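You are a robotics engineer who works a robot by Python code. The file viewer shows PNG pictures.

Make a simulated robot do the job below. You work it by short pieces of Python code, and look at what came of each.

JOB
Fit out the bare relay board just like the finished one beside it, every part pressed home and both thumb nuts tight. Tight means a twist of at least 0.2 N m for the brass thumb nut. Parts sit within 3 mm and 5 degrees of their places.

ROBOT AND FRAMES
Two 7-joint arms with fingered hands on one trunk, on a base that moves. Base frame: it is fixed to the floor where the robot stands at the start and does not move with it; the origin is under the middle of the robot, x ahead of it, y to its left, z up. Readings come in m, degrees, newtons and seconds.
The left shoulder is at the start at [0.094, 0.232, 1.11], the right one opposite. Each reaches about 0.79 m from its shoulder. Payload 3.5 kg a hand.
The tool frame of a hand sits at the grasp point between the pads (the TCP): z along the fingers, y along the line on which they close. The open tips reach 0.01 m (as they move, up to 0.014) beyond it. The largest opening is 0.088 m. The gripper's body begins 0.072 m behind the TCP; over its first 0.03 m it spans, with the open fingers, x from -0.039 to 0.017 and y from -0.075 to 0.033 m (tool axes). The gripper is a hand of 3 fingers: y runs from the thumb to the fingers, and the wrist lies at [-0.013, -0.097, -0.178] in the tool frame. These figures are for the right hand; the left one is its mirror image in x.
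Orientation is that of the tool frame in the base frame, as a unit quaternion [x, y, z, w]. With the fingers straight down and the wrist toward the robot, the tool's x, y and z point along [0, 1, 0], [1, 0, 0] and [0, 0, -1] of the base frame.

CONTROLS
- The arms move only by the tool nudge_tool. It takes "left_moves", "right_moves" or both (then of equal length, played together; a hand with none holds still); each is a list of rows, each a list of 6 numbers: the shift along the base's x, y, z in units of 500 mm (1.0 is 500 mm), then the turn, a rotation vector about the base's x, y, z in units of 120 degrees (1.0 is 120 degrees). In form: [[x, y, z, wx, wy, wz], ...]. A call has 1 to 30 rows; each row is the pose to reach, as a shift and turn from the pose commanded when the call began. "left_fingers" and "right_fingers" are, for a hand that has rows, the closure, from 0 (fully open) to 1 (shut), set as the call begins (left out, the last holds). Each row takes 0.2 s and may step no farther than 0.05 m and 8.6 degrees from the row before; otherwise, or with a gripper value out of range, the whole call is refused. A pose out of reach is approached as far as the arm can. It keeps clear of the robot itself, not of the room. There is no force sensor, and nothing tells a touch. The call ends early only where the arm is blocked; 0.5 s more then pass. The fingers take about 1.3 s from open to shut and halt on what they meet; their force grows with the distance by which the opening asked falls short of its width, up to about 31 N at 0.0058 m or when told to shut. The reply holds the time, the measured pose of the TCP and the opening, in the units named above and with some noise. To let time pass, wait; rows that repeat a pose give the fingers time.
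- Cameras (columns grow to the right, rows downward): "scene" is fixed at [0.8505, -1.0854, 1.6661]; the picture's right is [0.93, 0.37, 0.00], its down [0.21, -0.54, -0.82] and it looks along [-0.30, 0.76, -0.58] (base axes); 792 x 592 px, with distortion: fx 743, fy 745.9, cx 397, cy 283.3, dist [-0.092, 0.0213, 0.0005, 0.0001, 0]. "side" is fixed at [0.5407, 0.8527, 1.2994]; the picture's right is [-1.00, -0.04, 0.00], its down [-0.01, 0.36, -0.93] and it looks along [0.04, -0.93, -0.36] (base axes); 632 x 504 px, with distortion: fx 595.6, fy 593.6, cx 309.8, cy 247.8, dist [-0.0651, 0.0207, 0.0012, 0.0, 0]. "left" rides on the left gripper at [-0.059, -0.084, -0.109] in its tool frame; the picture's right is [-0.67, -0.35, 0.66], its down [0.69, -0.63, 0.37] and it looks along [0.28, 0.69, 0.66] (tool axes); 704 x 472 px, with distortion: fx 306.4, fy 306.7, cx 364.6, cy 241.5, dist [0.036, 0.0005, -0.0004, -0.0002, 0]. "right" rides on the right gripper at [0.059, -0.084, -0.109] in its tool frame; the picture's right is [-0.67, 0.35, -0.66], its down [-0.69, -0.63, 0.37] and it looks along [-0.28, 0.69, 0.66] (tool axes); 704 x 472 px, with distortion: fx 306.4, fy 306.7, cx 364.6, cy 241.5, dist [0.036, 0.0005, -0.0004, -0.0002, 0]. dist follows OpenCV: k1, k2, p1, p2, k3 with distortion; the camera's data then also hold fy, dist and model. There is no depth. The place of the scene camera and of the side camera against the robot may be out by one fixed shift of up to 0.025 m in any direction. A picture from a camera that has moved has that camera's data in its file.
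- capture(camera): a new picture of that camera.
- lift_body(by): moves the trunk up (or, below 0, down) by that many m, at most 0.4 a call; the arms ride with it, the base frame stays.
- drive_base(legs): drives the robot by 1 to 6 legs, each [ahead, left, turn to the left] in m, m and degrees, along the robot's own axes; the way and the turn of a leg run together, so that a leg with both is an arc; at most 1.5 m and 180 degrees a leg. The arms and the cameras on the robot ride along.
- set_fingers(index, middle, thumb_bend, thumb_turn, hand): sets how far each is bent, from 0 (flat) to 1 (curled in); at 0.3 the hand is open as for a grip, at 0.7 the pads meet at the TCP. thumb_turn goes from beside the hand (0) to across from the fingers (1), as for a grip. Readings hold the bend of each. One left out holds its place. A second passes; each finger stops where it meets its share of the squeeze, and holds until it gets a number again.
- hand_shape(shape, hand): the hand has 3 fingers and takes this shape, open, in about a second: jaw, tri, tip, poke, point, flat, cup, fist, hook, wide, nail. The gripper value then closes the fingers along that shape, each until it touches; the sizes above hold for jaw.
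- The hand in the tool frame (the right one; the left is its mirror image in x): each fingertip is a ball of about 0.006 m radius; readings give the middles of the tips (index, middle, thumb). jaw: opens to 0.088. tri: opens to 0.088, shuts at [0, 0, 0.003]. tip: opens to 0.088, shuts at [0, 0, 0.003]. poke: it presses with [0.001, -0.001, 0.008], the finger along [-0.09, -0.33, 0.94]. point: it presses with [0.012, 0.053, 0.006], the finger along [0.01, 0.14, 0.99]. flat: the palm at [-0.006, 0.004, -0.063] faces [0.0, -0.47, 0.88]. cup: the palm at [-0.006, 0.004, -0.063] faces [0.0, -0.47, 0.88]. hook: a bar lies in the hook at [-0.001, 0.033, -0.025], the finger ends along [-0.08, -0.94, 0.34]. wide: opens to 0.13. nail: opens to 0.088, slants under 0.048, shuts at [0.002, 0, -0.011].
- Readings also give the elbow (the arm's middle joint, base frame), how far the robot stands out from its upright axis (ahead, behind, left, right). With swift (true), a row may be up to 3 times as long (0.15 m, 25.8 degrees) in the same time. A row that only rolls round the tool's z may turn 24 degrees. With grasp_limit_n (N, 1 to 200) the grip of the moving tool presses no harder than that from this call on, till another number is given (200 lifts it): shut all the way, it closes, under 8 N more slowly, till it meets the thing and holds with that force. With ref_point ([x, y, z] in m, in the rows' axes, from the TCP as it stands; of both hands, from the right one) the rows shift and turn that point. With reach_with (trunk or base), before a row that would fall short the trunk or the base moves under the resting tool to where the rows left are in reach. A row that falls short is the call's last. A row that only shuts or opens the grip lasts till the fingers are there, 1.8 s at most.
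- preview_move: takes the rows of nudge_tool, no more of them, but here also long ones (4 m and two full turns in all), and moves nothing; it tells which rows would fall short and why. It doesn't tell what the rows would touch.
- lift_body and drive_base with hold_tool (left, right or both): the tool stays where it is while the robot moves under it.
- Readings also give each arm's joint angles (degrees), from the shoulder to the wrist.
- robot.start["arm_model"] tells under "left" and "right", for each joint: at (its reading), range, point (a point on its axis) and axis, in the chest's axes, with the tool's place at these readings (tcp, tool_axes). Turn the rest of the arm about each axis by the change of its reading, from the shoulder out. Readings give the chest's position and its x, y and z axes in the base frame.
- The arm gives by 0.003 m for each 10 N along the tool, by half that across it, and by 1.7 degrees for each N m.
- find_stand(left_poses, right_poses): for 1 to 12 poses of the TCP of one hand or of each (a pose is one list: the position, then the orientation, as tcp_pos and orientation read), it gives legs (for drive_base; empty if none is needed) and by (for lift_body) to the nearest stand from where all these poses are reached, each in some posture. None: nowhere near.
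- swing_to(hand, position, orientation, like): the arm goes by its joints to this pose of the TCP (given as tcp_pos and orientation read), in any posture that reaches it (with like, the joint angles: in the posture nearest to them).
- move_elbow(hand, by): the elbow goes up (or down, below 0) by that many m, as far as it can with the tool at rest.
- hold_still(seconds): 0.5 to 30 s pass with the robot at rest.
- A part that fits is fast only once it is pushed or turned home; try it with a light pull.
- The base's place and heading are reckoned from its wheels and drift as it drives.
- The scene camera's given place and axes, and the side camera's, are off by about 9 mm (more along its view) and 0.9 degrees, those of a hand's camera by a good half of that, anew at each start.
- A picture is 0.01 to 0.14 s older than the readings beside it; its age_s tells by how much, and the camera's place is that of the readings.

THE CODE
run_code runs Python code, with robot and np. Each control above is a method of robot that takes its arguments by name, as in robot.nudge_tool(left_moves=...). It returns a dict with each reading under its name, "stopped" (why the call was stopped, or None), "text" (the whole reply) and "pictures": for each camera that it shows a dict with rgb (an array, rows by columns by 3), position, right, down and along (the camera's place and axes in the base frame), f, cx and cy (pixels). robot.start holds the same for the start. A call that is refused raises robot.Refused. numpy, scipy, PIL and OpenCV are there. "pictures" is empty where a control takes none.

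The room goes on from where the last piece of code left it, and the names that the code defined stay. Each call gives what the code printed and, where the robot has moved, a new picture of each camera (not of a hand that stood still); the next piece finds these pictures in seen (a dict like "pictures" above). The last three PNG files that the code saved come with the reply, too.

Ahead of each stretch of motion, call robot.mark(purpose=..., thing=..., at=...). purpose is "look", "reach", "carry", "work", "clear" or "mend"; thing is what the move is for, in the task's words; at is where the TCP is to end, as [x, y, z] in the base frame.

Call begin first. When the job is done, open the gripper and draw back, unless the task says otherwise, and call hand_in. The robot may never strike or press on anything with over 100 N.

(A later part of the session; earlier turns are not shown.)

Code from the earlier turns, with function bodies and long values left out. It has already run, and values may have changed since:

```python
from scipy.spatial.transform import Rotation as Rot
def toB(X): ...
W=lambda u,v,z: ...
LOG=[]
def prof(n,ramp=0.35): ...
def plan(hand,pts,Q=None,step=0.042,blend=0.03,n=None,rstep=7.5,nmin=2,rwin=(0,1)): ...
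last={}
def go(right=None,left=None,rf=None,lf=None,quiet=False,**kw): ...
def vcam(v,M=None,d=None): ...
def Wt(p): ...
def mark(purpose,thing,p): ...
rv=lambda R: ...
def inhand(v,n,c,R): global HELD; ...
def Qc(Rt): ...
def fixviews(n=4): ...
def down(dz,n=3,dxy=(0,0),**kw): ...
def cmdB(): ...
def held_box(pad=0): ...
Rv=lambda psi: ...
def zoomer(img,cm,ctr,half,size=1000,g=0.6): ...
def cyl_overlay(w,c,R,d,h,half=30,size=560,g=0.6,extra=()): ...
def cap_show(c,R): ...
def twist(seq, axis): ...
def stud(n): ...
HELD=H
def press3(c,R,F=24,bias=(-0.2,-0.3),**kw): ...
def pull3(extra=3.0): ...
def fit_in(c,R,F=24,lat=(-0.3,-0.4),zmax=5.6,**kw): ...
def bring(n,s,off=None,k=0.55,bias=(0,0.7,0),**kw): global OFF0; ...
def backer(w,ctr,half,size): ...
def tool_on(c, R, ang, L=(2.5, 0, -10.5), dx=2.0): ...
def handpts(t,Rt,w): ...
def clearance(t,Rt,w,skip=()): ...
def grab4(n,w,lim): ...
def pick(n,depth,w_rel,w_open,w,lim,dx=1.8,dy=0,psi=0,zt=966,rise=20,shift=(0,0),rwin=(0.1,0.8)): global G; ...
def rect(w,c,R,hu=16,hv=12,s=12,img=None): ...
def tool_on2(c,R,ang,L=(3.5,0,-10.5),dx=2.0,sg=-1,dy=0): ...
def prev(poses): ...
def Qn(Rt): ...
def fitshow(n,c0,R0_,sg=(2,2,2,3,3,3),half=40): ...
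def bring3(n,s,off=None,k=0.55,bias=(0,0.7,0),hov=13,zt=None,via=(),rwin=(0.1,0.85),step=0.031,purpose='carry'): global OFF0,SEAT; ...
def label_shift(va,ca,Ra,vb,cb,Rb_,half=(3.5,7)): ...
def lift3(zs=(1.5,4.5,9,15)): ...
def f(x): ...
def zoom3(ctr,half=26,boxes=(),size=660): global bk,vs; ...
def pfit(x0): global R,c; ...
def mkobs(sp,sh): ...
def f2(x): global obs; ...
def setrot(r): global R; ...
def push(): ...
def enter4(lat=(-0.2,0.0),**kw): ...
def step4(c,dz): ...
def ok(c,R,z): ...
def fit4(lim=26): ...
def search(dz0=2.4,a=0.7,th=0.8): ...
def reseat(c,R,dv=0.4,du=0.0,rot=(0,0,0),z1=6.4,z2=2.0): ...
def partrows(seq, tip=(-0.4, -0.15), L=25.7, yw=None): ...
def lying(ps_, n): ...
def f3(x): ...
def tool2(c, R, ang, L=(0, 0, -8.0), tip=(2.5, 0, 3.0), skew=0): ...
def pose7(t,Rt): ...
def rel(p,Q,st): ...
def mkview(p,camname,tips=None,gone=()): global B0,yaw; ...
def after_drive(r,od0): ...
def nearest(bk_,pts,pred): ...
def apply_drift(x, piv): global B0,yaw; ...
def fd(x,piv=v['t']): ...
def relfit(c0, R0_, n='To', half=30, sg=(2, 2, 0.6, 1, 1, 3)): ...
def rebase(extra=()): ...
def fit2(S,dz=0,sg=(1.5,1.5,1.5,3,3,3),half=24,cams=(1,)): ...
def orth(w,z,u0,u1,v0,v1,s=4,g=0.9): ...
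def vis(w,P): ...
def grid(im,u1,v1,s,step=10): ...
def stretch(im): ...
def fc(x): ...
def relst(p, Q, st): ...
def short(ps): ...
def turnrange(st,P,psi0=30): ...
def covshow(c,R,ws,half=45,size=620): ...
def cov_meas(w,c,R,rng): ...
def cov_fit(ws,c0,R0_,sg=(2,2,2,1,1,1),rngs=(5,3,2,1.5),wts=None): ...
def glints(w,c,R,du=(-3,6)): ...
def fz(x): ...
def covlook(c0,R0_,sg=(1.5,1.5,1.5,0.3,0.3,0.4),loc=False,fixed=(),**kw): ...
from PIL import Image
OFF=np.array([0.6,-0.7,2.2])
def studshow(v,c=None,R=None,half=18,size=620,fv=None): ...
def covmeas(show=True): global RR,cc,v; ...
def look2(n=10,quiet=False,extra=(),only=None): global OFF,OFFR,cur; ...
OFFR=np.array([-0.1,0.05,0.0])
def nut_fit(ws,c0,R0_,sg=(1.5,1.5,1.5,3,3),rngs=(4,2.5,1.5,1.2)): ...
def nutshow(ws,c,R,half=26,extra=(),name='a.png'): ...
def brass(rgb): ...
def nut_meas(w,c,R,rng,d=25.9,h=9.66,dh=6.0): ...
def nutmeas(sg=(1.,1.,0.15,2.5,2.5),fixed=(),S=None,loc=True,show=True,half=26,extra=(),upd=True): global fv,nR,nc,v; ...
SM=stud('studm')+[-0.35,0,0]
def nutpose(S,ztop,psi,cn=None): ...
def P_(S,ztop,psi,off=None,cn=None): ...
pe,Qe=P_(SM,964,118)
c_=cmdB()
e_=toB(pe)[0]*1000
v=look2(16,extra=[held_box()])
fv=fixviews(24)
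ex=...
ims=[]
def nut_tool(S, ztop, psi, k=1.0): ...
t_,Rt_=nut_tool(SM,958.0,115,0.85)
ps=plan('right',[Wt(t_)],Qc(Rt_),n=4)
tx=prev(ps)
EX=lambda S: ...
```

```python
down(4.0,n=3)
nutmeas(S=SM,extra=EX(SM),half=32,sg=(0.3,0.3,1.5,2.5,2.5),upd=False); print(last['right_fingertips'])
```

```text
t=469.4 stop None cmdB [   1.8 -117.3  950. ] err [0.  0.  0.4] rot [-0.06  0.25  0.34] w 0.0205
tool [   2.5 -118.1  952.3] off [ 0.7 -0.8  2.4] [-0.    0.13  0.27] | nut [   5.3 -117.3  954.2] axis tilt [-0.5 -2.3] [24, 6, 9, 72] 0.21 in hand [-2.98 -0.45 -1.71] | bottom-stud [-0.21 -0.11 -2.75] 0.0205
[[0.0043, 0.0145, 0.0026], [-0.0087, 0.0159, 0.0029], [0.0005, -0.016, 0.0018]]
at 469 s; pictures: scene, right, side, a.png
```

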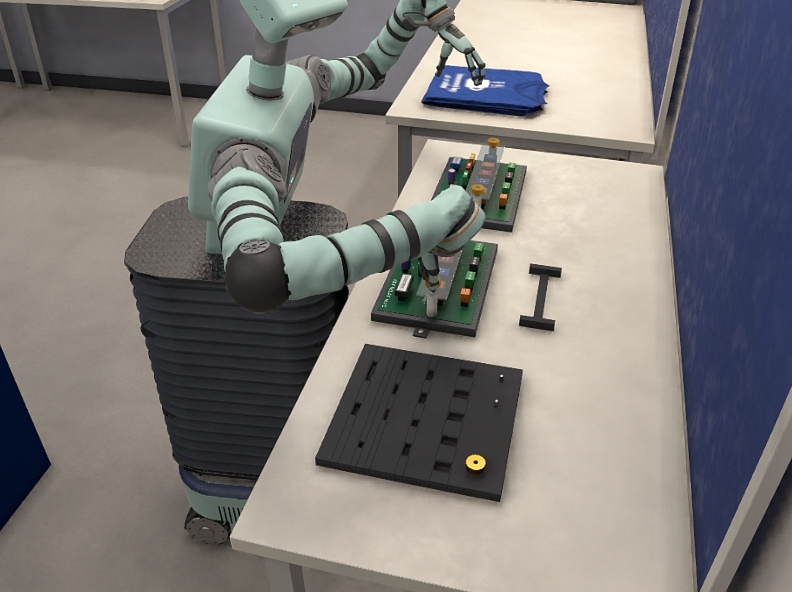

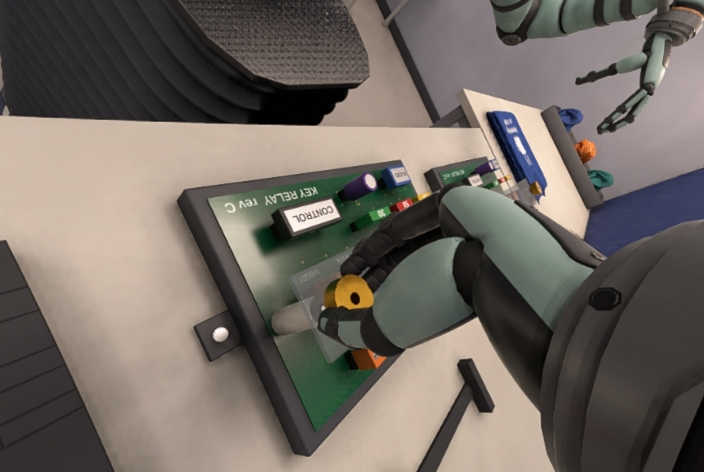

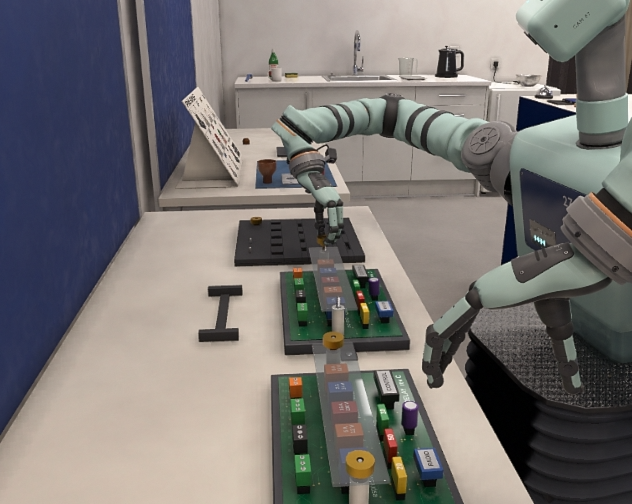

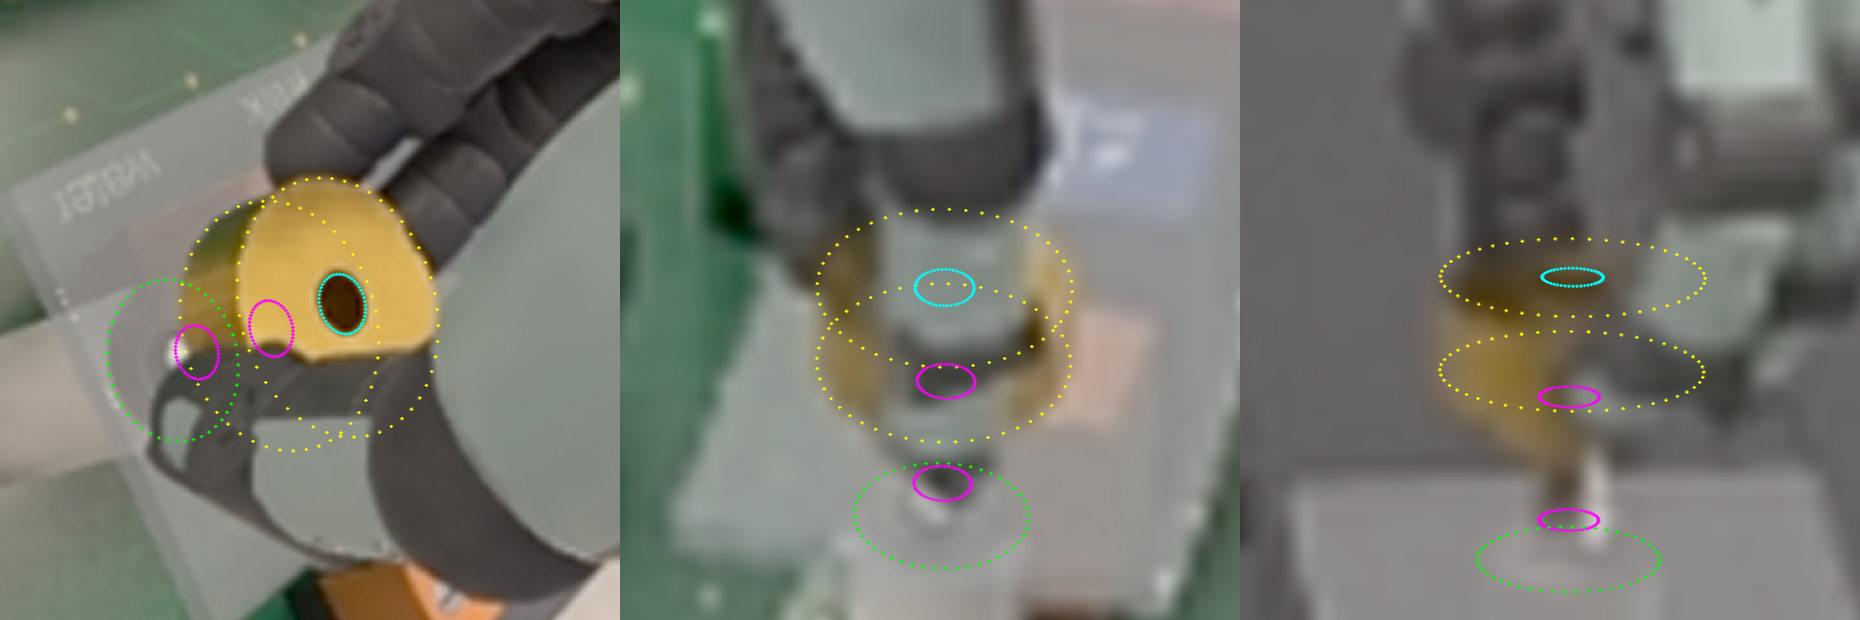

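```python
down(1.5,n=2,dxy=(0.2,0.3))
nutmeas(S=SM,extra=EX(SM),half=32,sg=(0.3,0.3,1.5,2.5,2.5),upd=False); print(last['right_fingertips'])
```

```text
t=470.2 stop None cmdB [   2.  -117.   948.5] err [ 0.3 -1.2  1.1] rot [-0.06  0.25  0.34] w 0.0205
tool [   2.6 -117.7  951.1] off [ 0.6 -0.8  2.6] [-0.01  0.13  0.31] | nut [   5.5 -116.9  952.7] axis tilt [-0.7 -2.6] [24, 8, 8, 72] 0.21 in hand [-3.11 -0.45 -1.55] | bottom-stud [ 0.07  0.35 -4.18] 0.0205
[[0.0043, 0.0145, 0.0026], [-0.0087, 0.0159, 0.0029], [0.0005, -0.016, 0.0018]]
at 470 s; pictures: scene, side, a.png
```

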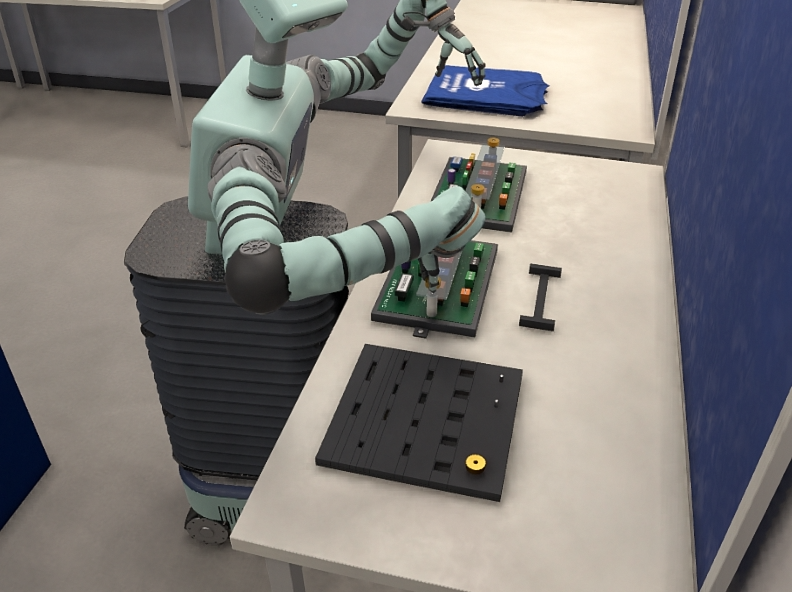

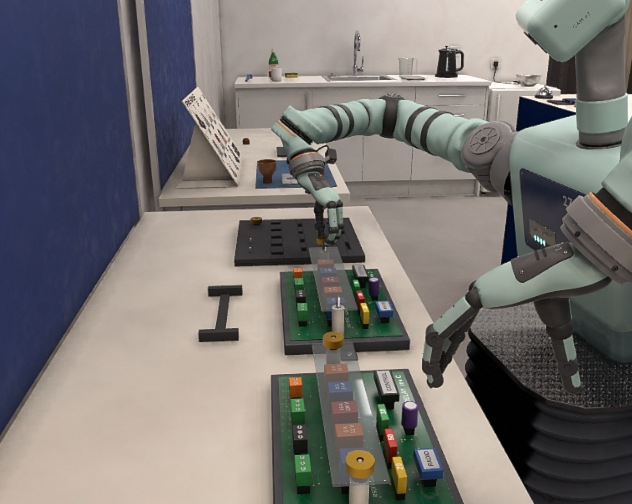

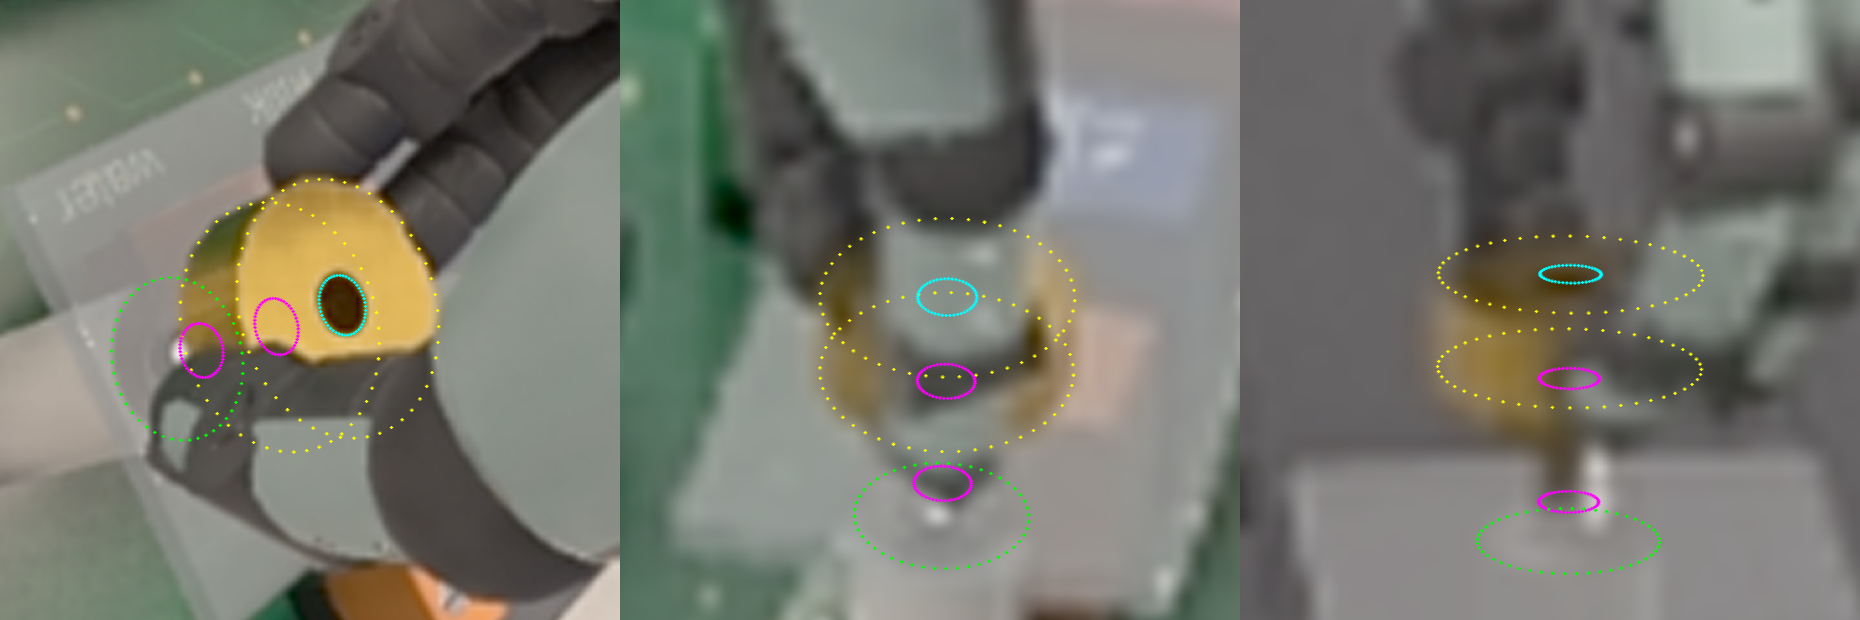

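```python
inhand(v,'N1',nc,nR)
t_,Rt_=nut_tool(SM,949.7,115,0.85); print(t_,rv(Rt_@Rv(115).T))
go(right=plan('right',[Wt(t_)],Qc(Rt_),n=3))
nutmeas(S=SM,extra=EX(SM),half=32,sg=(0.3,0.3,1.5,2.5,2.5),upd=False); print(last['right_fingertips'])
```

```text
[   2.6707 -117.4744  948.0988] [-1.1689 -1.2461 -0.    ]
t=471.2 stop None cmdB [   2.  -116.7  945.5] err [ 1.2 -1.6  1. ] rot [0.07 0.27 0.24] w 0.0202
tool [   2.9 -117.9  948.5] off [ 0.9 -1.2  3. ] [0.13 0.2  0.08] | nut [   5.6 -117.   950.4] axis tilt [-3.7 -0.1] [24, 9, 7, 72] 0.2 in hand [-2.92 -0.32 -1.9 ] | bottom-stud [ 0.98 -0.4  -6.5 ] 0.0202
[[0.0043, 0.0145, 0.0026], [-0.0091, 0.0168, 0.0029], [0.0005, -0.016, 0.0018]]
at 471 s; pictures: scene, side, a.png
```

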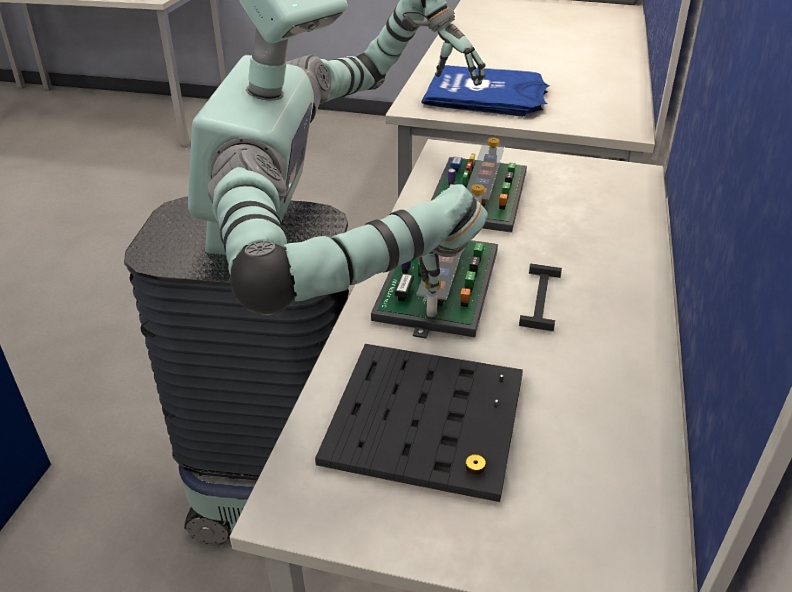

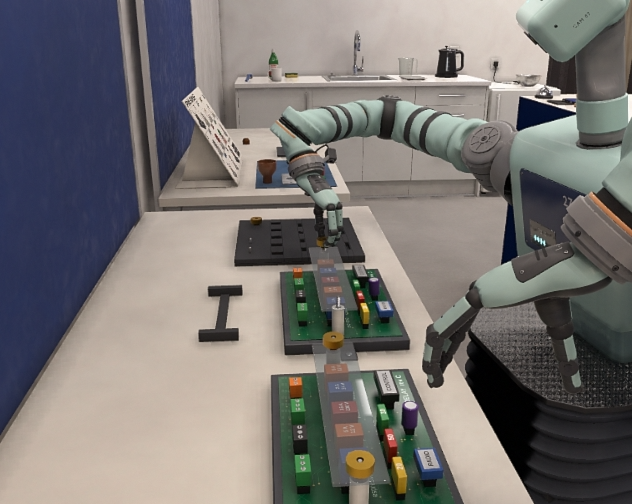

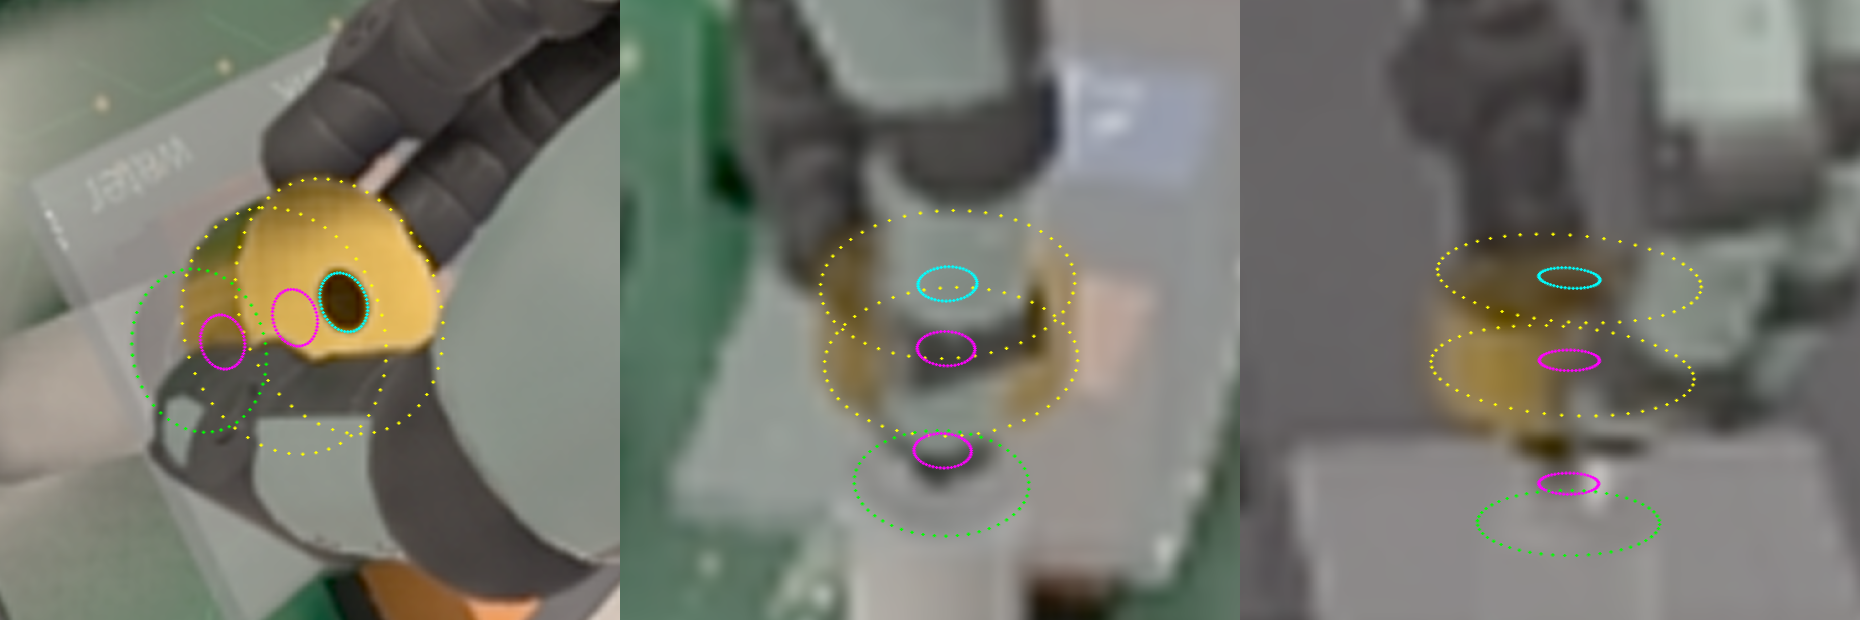

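```python
down(2.0,n=2,dxy=(-0.2,0.2))
nutmeas(S=SM,extra=EX(SM),half=32,sg=(0.3,0.3,1.5,2.5,2.5),upd=False); print(last['right_fingertips'])
```

```text
t=472.0 stop None cmdB [   1.8 -116.5  943.5] err [ 1.3 -1.5  2. ] rot [0.05 0.38 0.24] w 0.021
tool [   3.  -117.8  946.6] off [ 1.1 -1.3  3.1] [0.17 0.28 0.13] | nut [   6.1 -117.   948.3] axis tilt [-0.5 -1.4] [23, 5, 7, 72] 0.21 in hand [-3.21 -0.59 -1.67] | bottom-stud [ 0.57 -0.05 -8.6 ] 0.021
[[0.0048, 0.0142, 0.0019], [-0.0103, 0.0162, 0.0031], [0.0011, -0.0162, 0.002]]
at 472 s; pictures: scene, side, a.png
```

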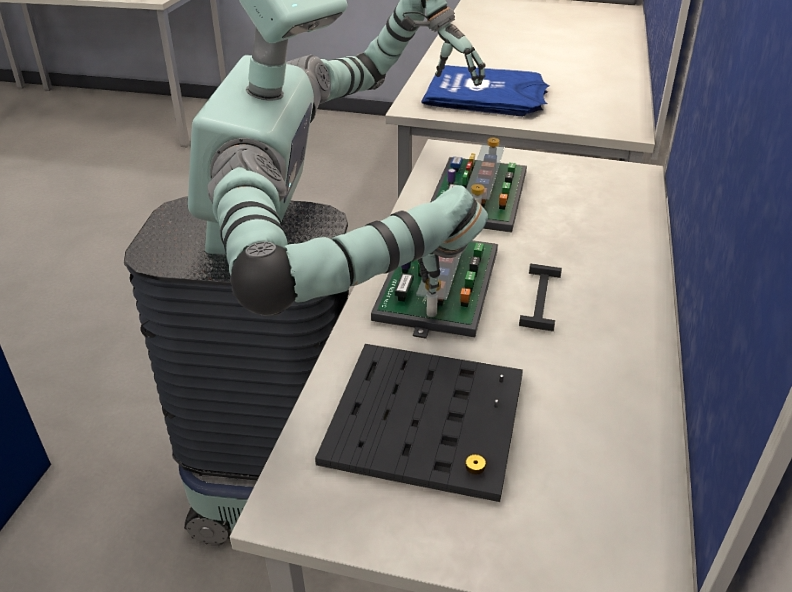

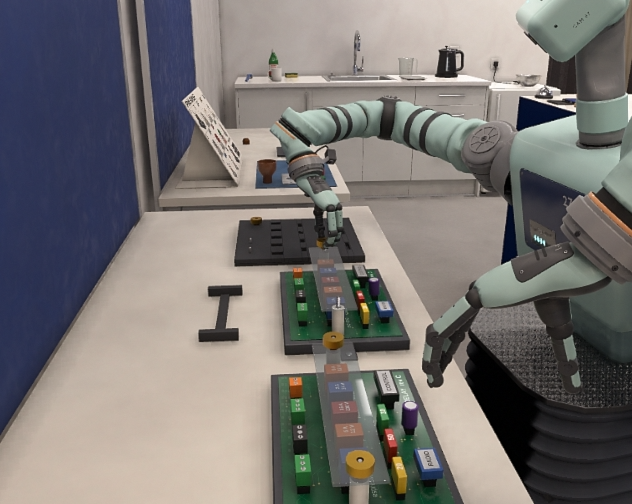

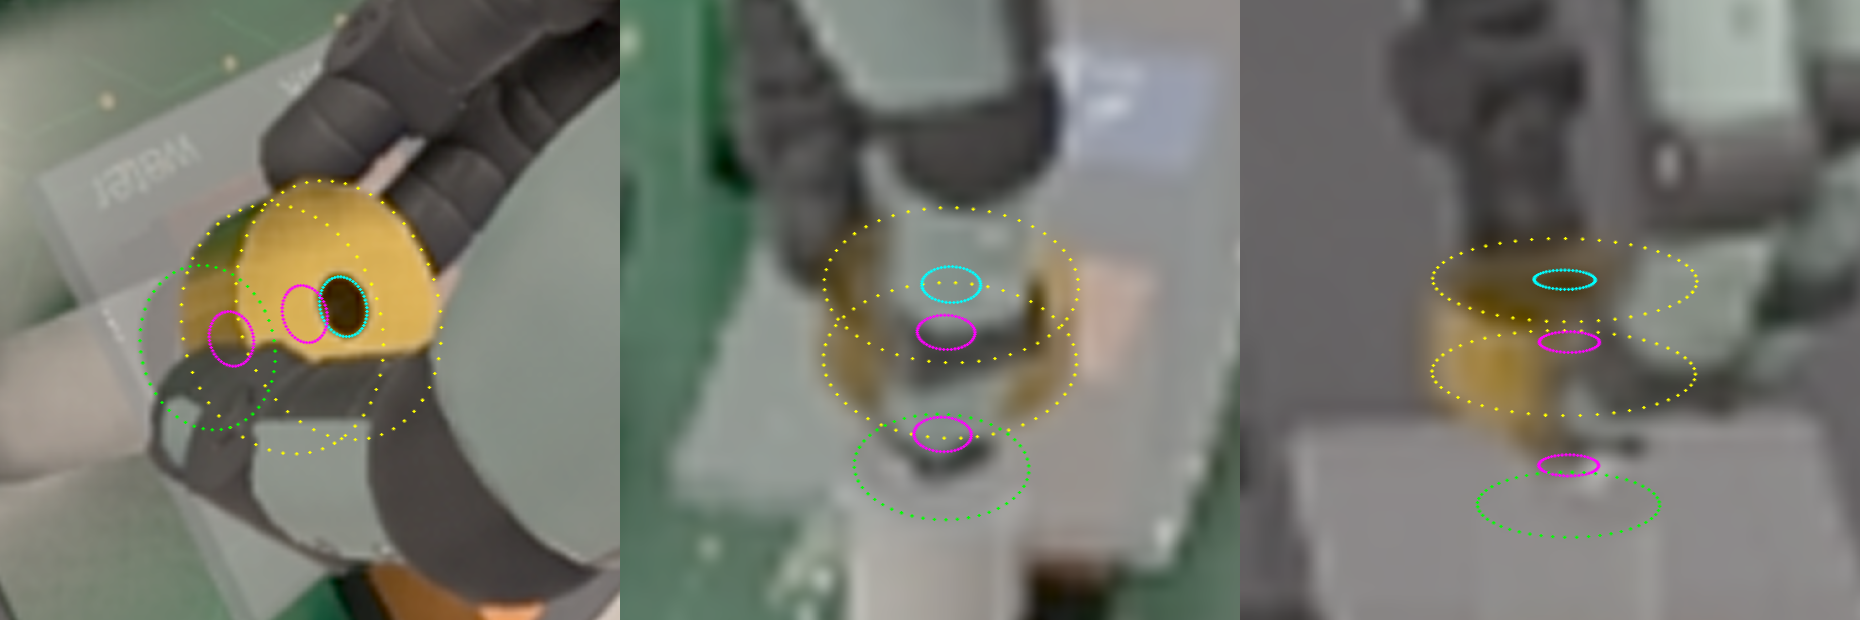

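```python
down(2.2,n=2,dxy=(-0.2,0.1))
nutmeas(S=SM,extra=EX(SM),half=32,sg=(0.3,0.3,1.5,2.5,2.5),upd=False); print(last['right_fingertips'])
```

```text
t=472.7 stop None cmdB [   1.6 -116.4  941.3] err [ 1.7 -1.5  4.1] rot [0.05 0.38 0.24] w 0.0207
tool [   2.5 -117.6  945.4] off [ 0.8 -1.2  4.1] [0.23 0.21 0.13] | nut [   6.1 -116.8  948.1] axis tilt [-0.3 -1.7] [22, 8, 8, 72] 0.24 in hand [-3.65 -0.78 -2.57] | bottom-stud [ 0.5   0.22 -8.88] 0.0207
[[0.0049, 0.0134, 0.0026], [-0.0103, 0.0162, 0.0031], [-0.0003, -0.0164, 0.0021]]
at 473 s; pictures: scene, side, a.png
```

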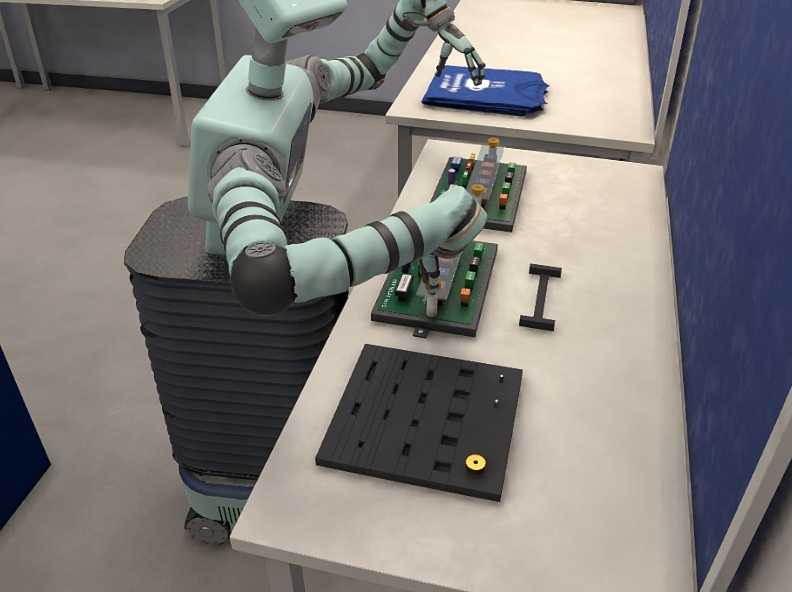

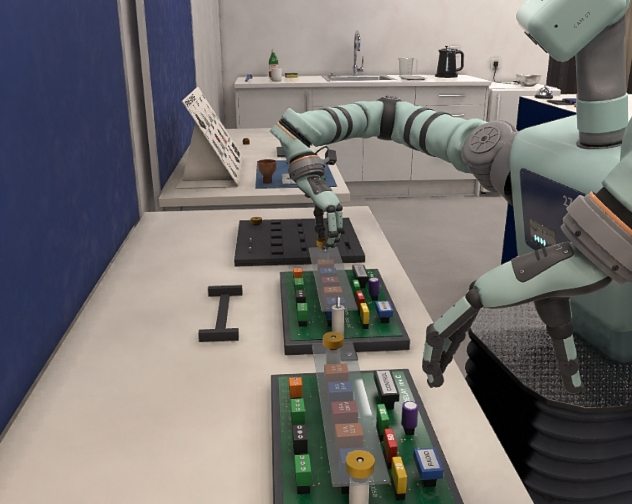

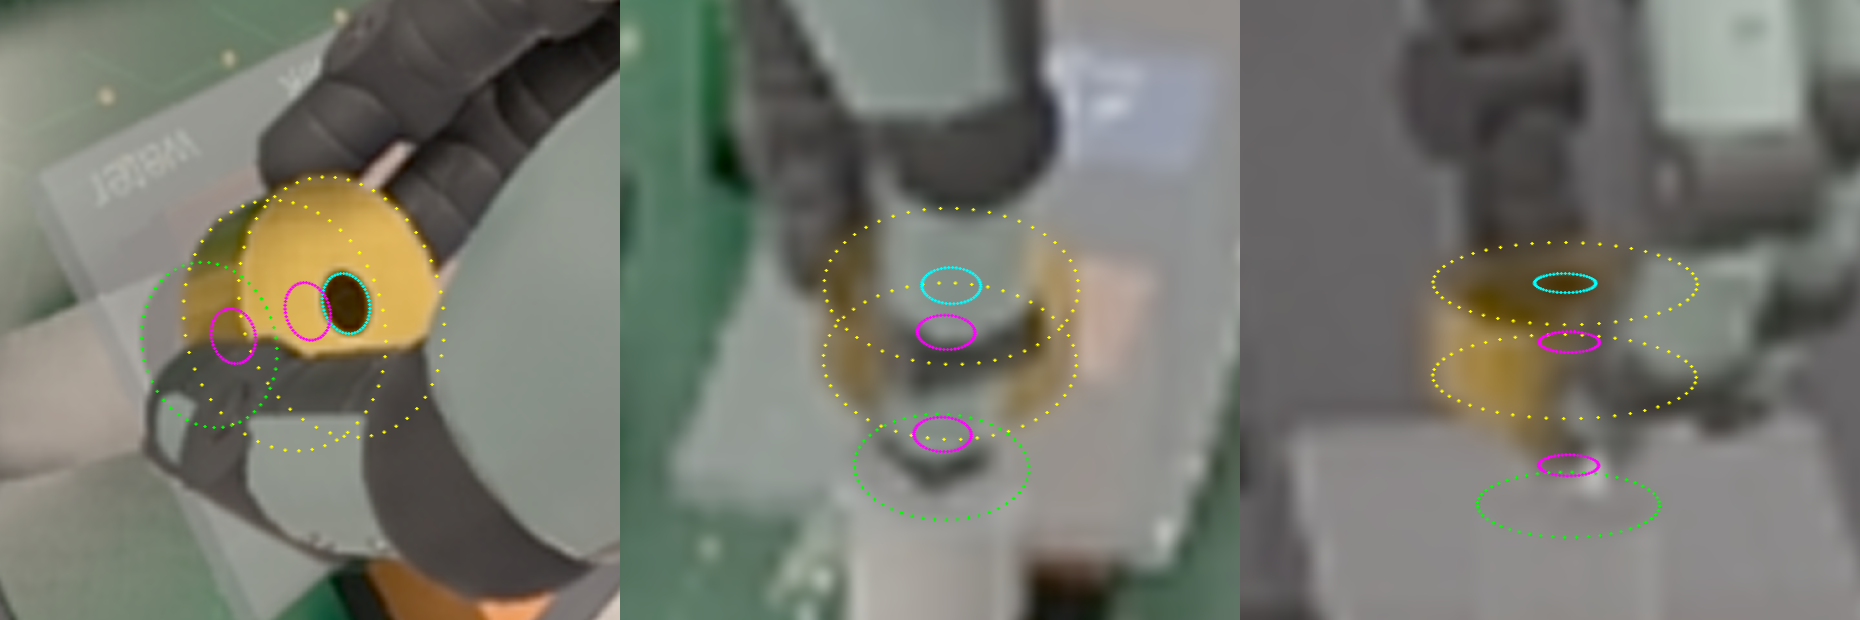

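```python
AXM=np.array([5.9,-116.6,945])
mark('work','brass thumb nut',v['t'])
go(right=twist([(-85*f,0,0,0) for f in prof(13,0.15)],AXM))
print(last['right_joint angles'])
nutmeas(S=SM,extra=EX(SM),half=32,sg=(0.3,0.3,1.5,2.5,2.5),upd=False); print(last['right_fingertips'])
```

```text
t=475.6 stop None cmdB [   3.8 -112.   941.3] err [ 1.4 -0.2  3. ] rot [ 0.25  0.02 -0.12] w 0.0207
[51.2, 108.3, -36.1, 143.1, 92.9, -58.6, 61.6]
tool [   3.5 -112.5  945.1] off [-0.3 -0.5  3.7] [ 0.2  -0.16 -0.25] | nut [   4.6 -116.3  948.7] axis tilt [-1.5  1.7] [18, 9, 0, 72] 0.22 in hand [-3.91 -1.01 -3.55] | bottom-stud [-0.68 -0.23 -8.25] 0.0207
[[0.0049, 0.0134, 0.0026], [-0.0103, 0.0162, 0.0031], [-0.0003, -0.0164, 0.0021]]
at 476 s; pictures: scene, right, side, a.png
```

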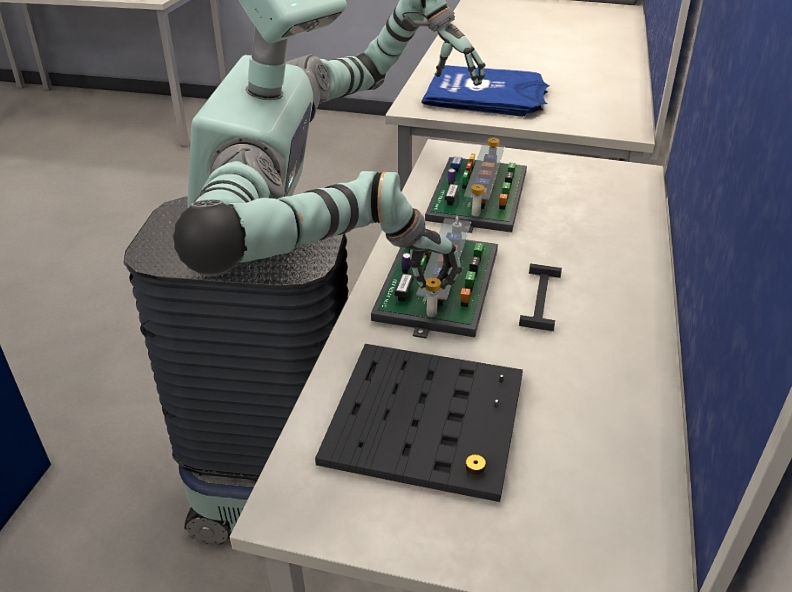

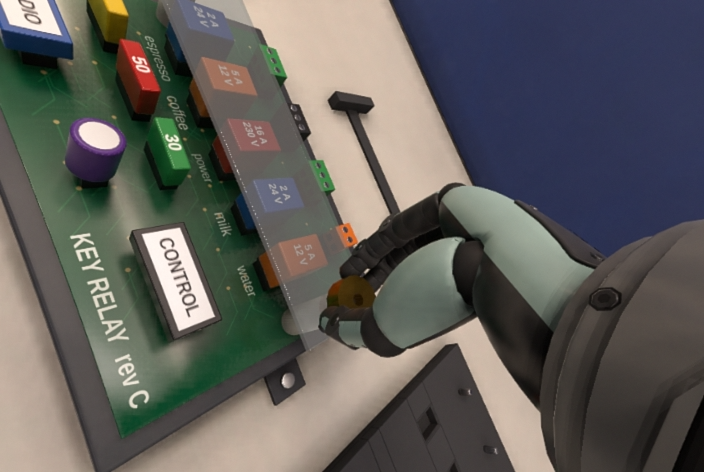

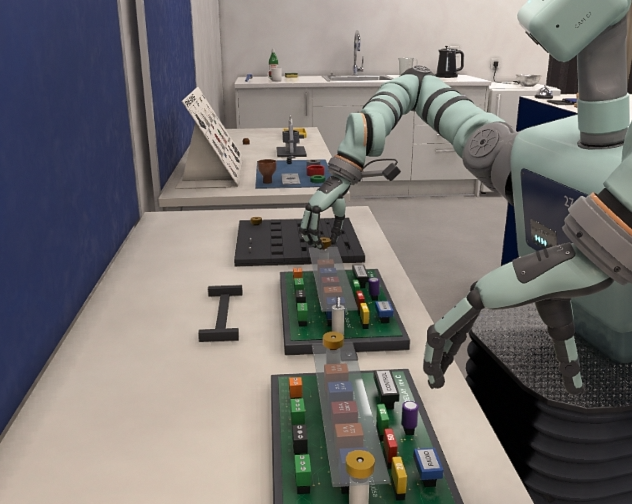

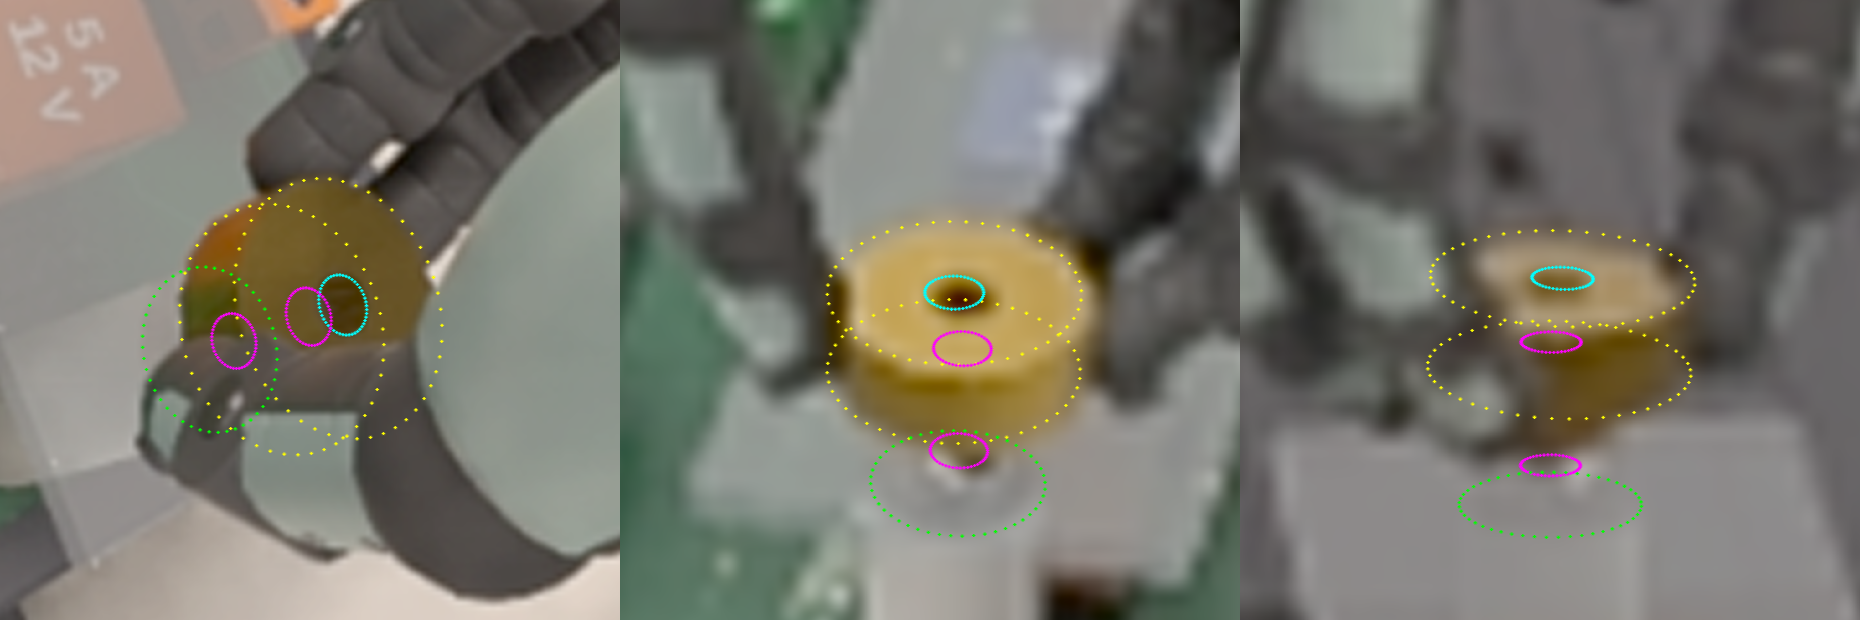

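```python
def nutz(S,grip=True,show=True,z0=946.5,fixed=(0,),pr=True):
    global v,fv,nz
    v=look2(quiet=True,extra=[(np.r_[S[:2],z0+2],np.eye(3),np.array([28,28,20.]))]); v['grip']=grip; fv=fixviews(12); o=[]
    for ws,sg in (([v],(0.1,0.1,3,0.5,0.5)),([v]+[fv[i] for i in fixed],(1,1,3,2,2))):
        c,R,cnt,e=nut_fit(ws,np.r_[S[:2],z0],np.eye(3),sg=sg,rngs=(4,2.5,1.5,1.2)); o.append((c,R,cnt,e))
    nz=o[0][0][2]; psi=np.degrees(np.arctan2(v['Rt'][1,1],v['Rt'][0,1]))
    if pr: print('psi %.2f'%psi,'tool',v['t'].round(1),'off',OFF.round(1),OFFR.round(2),'| z %.2f'%nz,o[0][2],'| free',o[1][0].round(1),np.degrees(o[1][1][:2,2]).round(1),'| in hand',(v['Rt'].T@(o[0][0]-v['t'])).round(1),last['right_grip_width'],(np.array(last['right_fingertips'])*1000).round(1).tolist())
    if show: nutshow([v]+fv,o[0][0],o[0][1],half=30)
    return nz
nutz(SM,z0=948,show=False)
go(right=twist([(-80*f,0.3*f,0,0.5*f) for f in prof(12,0.15)],[5.7,-116.5,945]))
print(last['right_joint angles'])
nutz(SM,z0=947.7)
```

```text
psi 29.43 tool [   3.5 -112.5  945.1] off [-0.3 -0.5  3.7] [ 0.2  -0.16 -0.25] | z 947.70 [19, 11, 1, 72] | free [   5.5 -116.4  948. ] [1.1 0. ] | in hand [-4.6 -0.1 -2.6] 0.0207 [[4.9, 13.4, 2.6], [-10.3, 16.2, 3.1], [-0.3, -16.4, 2.1]]
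t=476.8 stop None cmdB [   9.8 -113.1  941.8] err [-4.8  2.3  2.1] rot [ 0.37  0.05 62.62] w 0.0196
[30.8, 66.0, 0.2, 144.1, 103.7, -125.0, 96.5]
psi 12.06 tool [   5.5 -112.5  944.6] off [-4.3  0.7  2.8] [ 0.32 -0.12 62.38] | z 947.53 [17, 10, 3, 72] | free [   5.4 -116.4  947.8] [-1.7  0.6] | in hand [-4.  -0.8 -2.9] 0.0196 [[4.9, 13.4, 2.6], [-9.4, 15.7, 3.4], [1.9, -16.2, 2.4]]
at 477 s; pictures: scene, right, side, a.png
```

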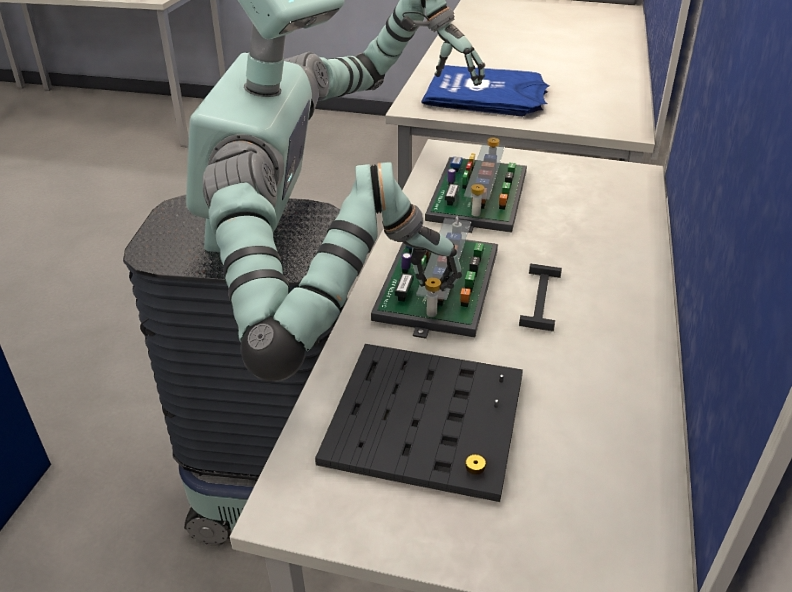

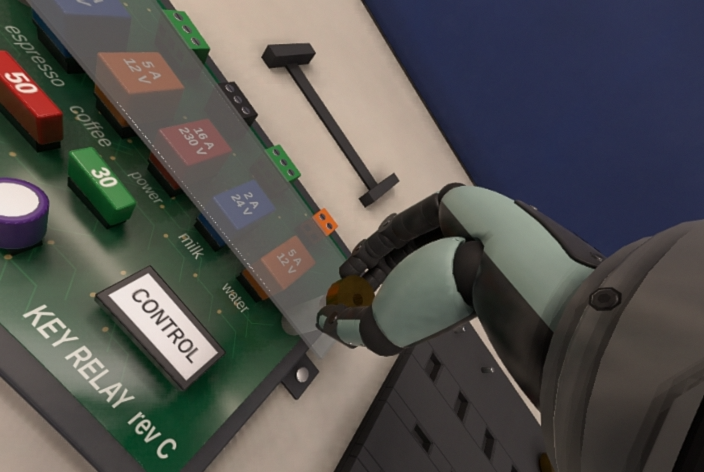

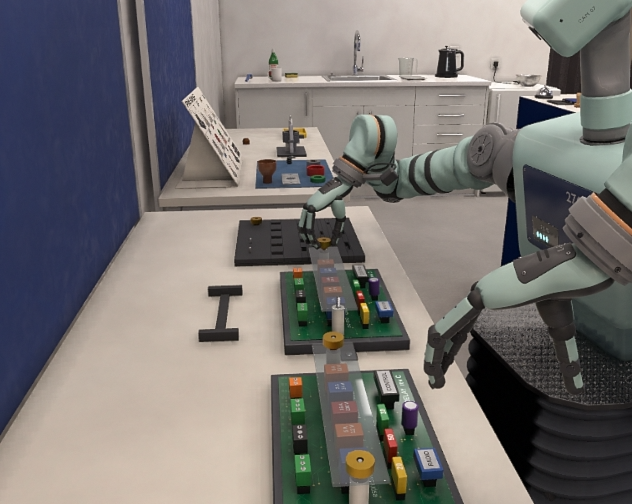

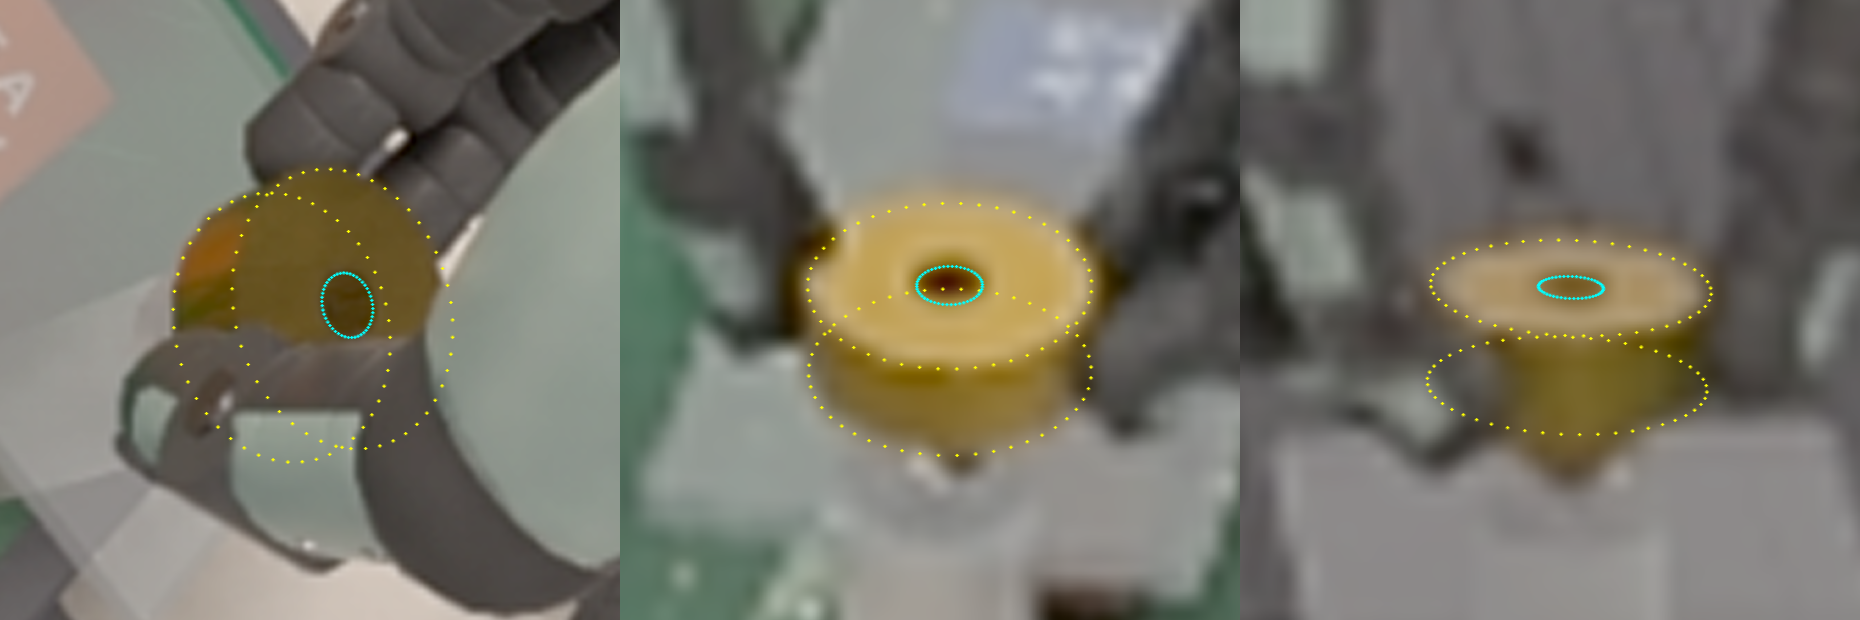

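```python
print(LOG[-1]['r']['text'])
```

```text
time_s: 476.8
left_tcp_pos: [0.4165, 0.4707, 1.0605]
left_orientation: [0.766, 0.643, -0.002, 0.001]
left_grip_width: 0.0878
left_shape: jaw
left_bend: [0.3, 0.3, 0.3, 0.97]
left_fingertips: [[-0.0052, 0.0497, 0.0021], [0.0081, 0.0493, 0.0022], [0.0001, -0.0504, 0.0005]]
left_joint angles: [33.6, 68.7, 28.0, 120.8, 136.7, -134.4, 61.7]
left_elbow: [0.1545, 0.5554, 1.0115]
right_tcp_pos: [0.5623, -0.1392, 0.9439]
right_orientation: [0.584, 0.811, -0.015, -0.006]
right_grip_width: 0.0196
right_shape: jaw
right_bend: [0.63, 0.61, 0.61, 1.0]
right_fingertips: [[0.0049, 0.0134, 0.0026], [-0.0094, 0.0157, 0.0034], [0.0019, -0.0162, 0.0024]]
right_joint angles: [30.8, 66.0, 0.2, 144.1, 103.7, -125.0, 96.5]
right_elbow: [0.4156, -0.4265, 0.9847]
right hand out of reach, approached as far as the arm can: row 4 (row 4: joint 4 at its end (1 is at the shoulder); short by 0.002 m and 8.0 degrees)
right joints allow a turn about the tool's z of: [0.0, -110.0]
trunk travel left (down, up): [-0.175, 0.279]
robot x, y, heading: [0.1048, 0.0145, 15.2]
stands out: [0.482, 0.264, 0.588, 0.576]
chest position: [0.1379, 0.0224, 1.0987]
chest axes: [[0.9465, 0.251, -0.2031], [-0.2565, 0.9665, -0.0009], [0.196, 0.053, 0.9792]]
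at 477 s; pictures: none, as the robot has not moved
```

```python
r_=robot.preview_move(right_moves=[[0,0,0,0,0,0]]); print(r_['text'][:600])
tp=np.array(last['right_fingertips'])
for nm,(p_,Q_) in (('reading',(np.array(last['right_tcp_pos']),Rot.from_quat(last['right_orientation']))),):
    print(nm,(p_+Q_.apply(tp)).round(4))
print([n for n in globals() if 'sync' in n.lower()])
cn=np.array([-2.6,0.4,-1.5])
def pl(S,psi,du=0,dv=0):
    p_,Q_=P_(S+[du,dv,0],946,psi,cn=cn); return list(map(float,np.r_[p_,Q_.as_quat()]))
for du in (0,-10,-25):
    r_=robot.find_stand(right_poses=[pl(SM,x,du) for x in (-50,-25,0,15,40,80,120)]); print(du,r_['text'][:300])
```

```text
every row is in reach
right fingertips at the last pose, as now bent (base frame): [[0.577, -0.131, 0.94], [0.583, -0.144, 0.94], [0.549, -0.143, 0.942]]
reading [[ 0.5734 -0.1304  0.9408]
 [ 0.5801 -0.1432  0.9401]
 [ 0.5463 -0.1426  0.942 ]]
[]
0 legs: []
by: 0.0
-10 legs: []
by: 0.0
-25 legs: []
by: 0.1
at 477 s; pictures: scene, side
```

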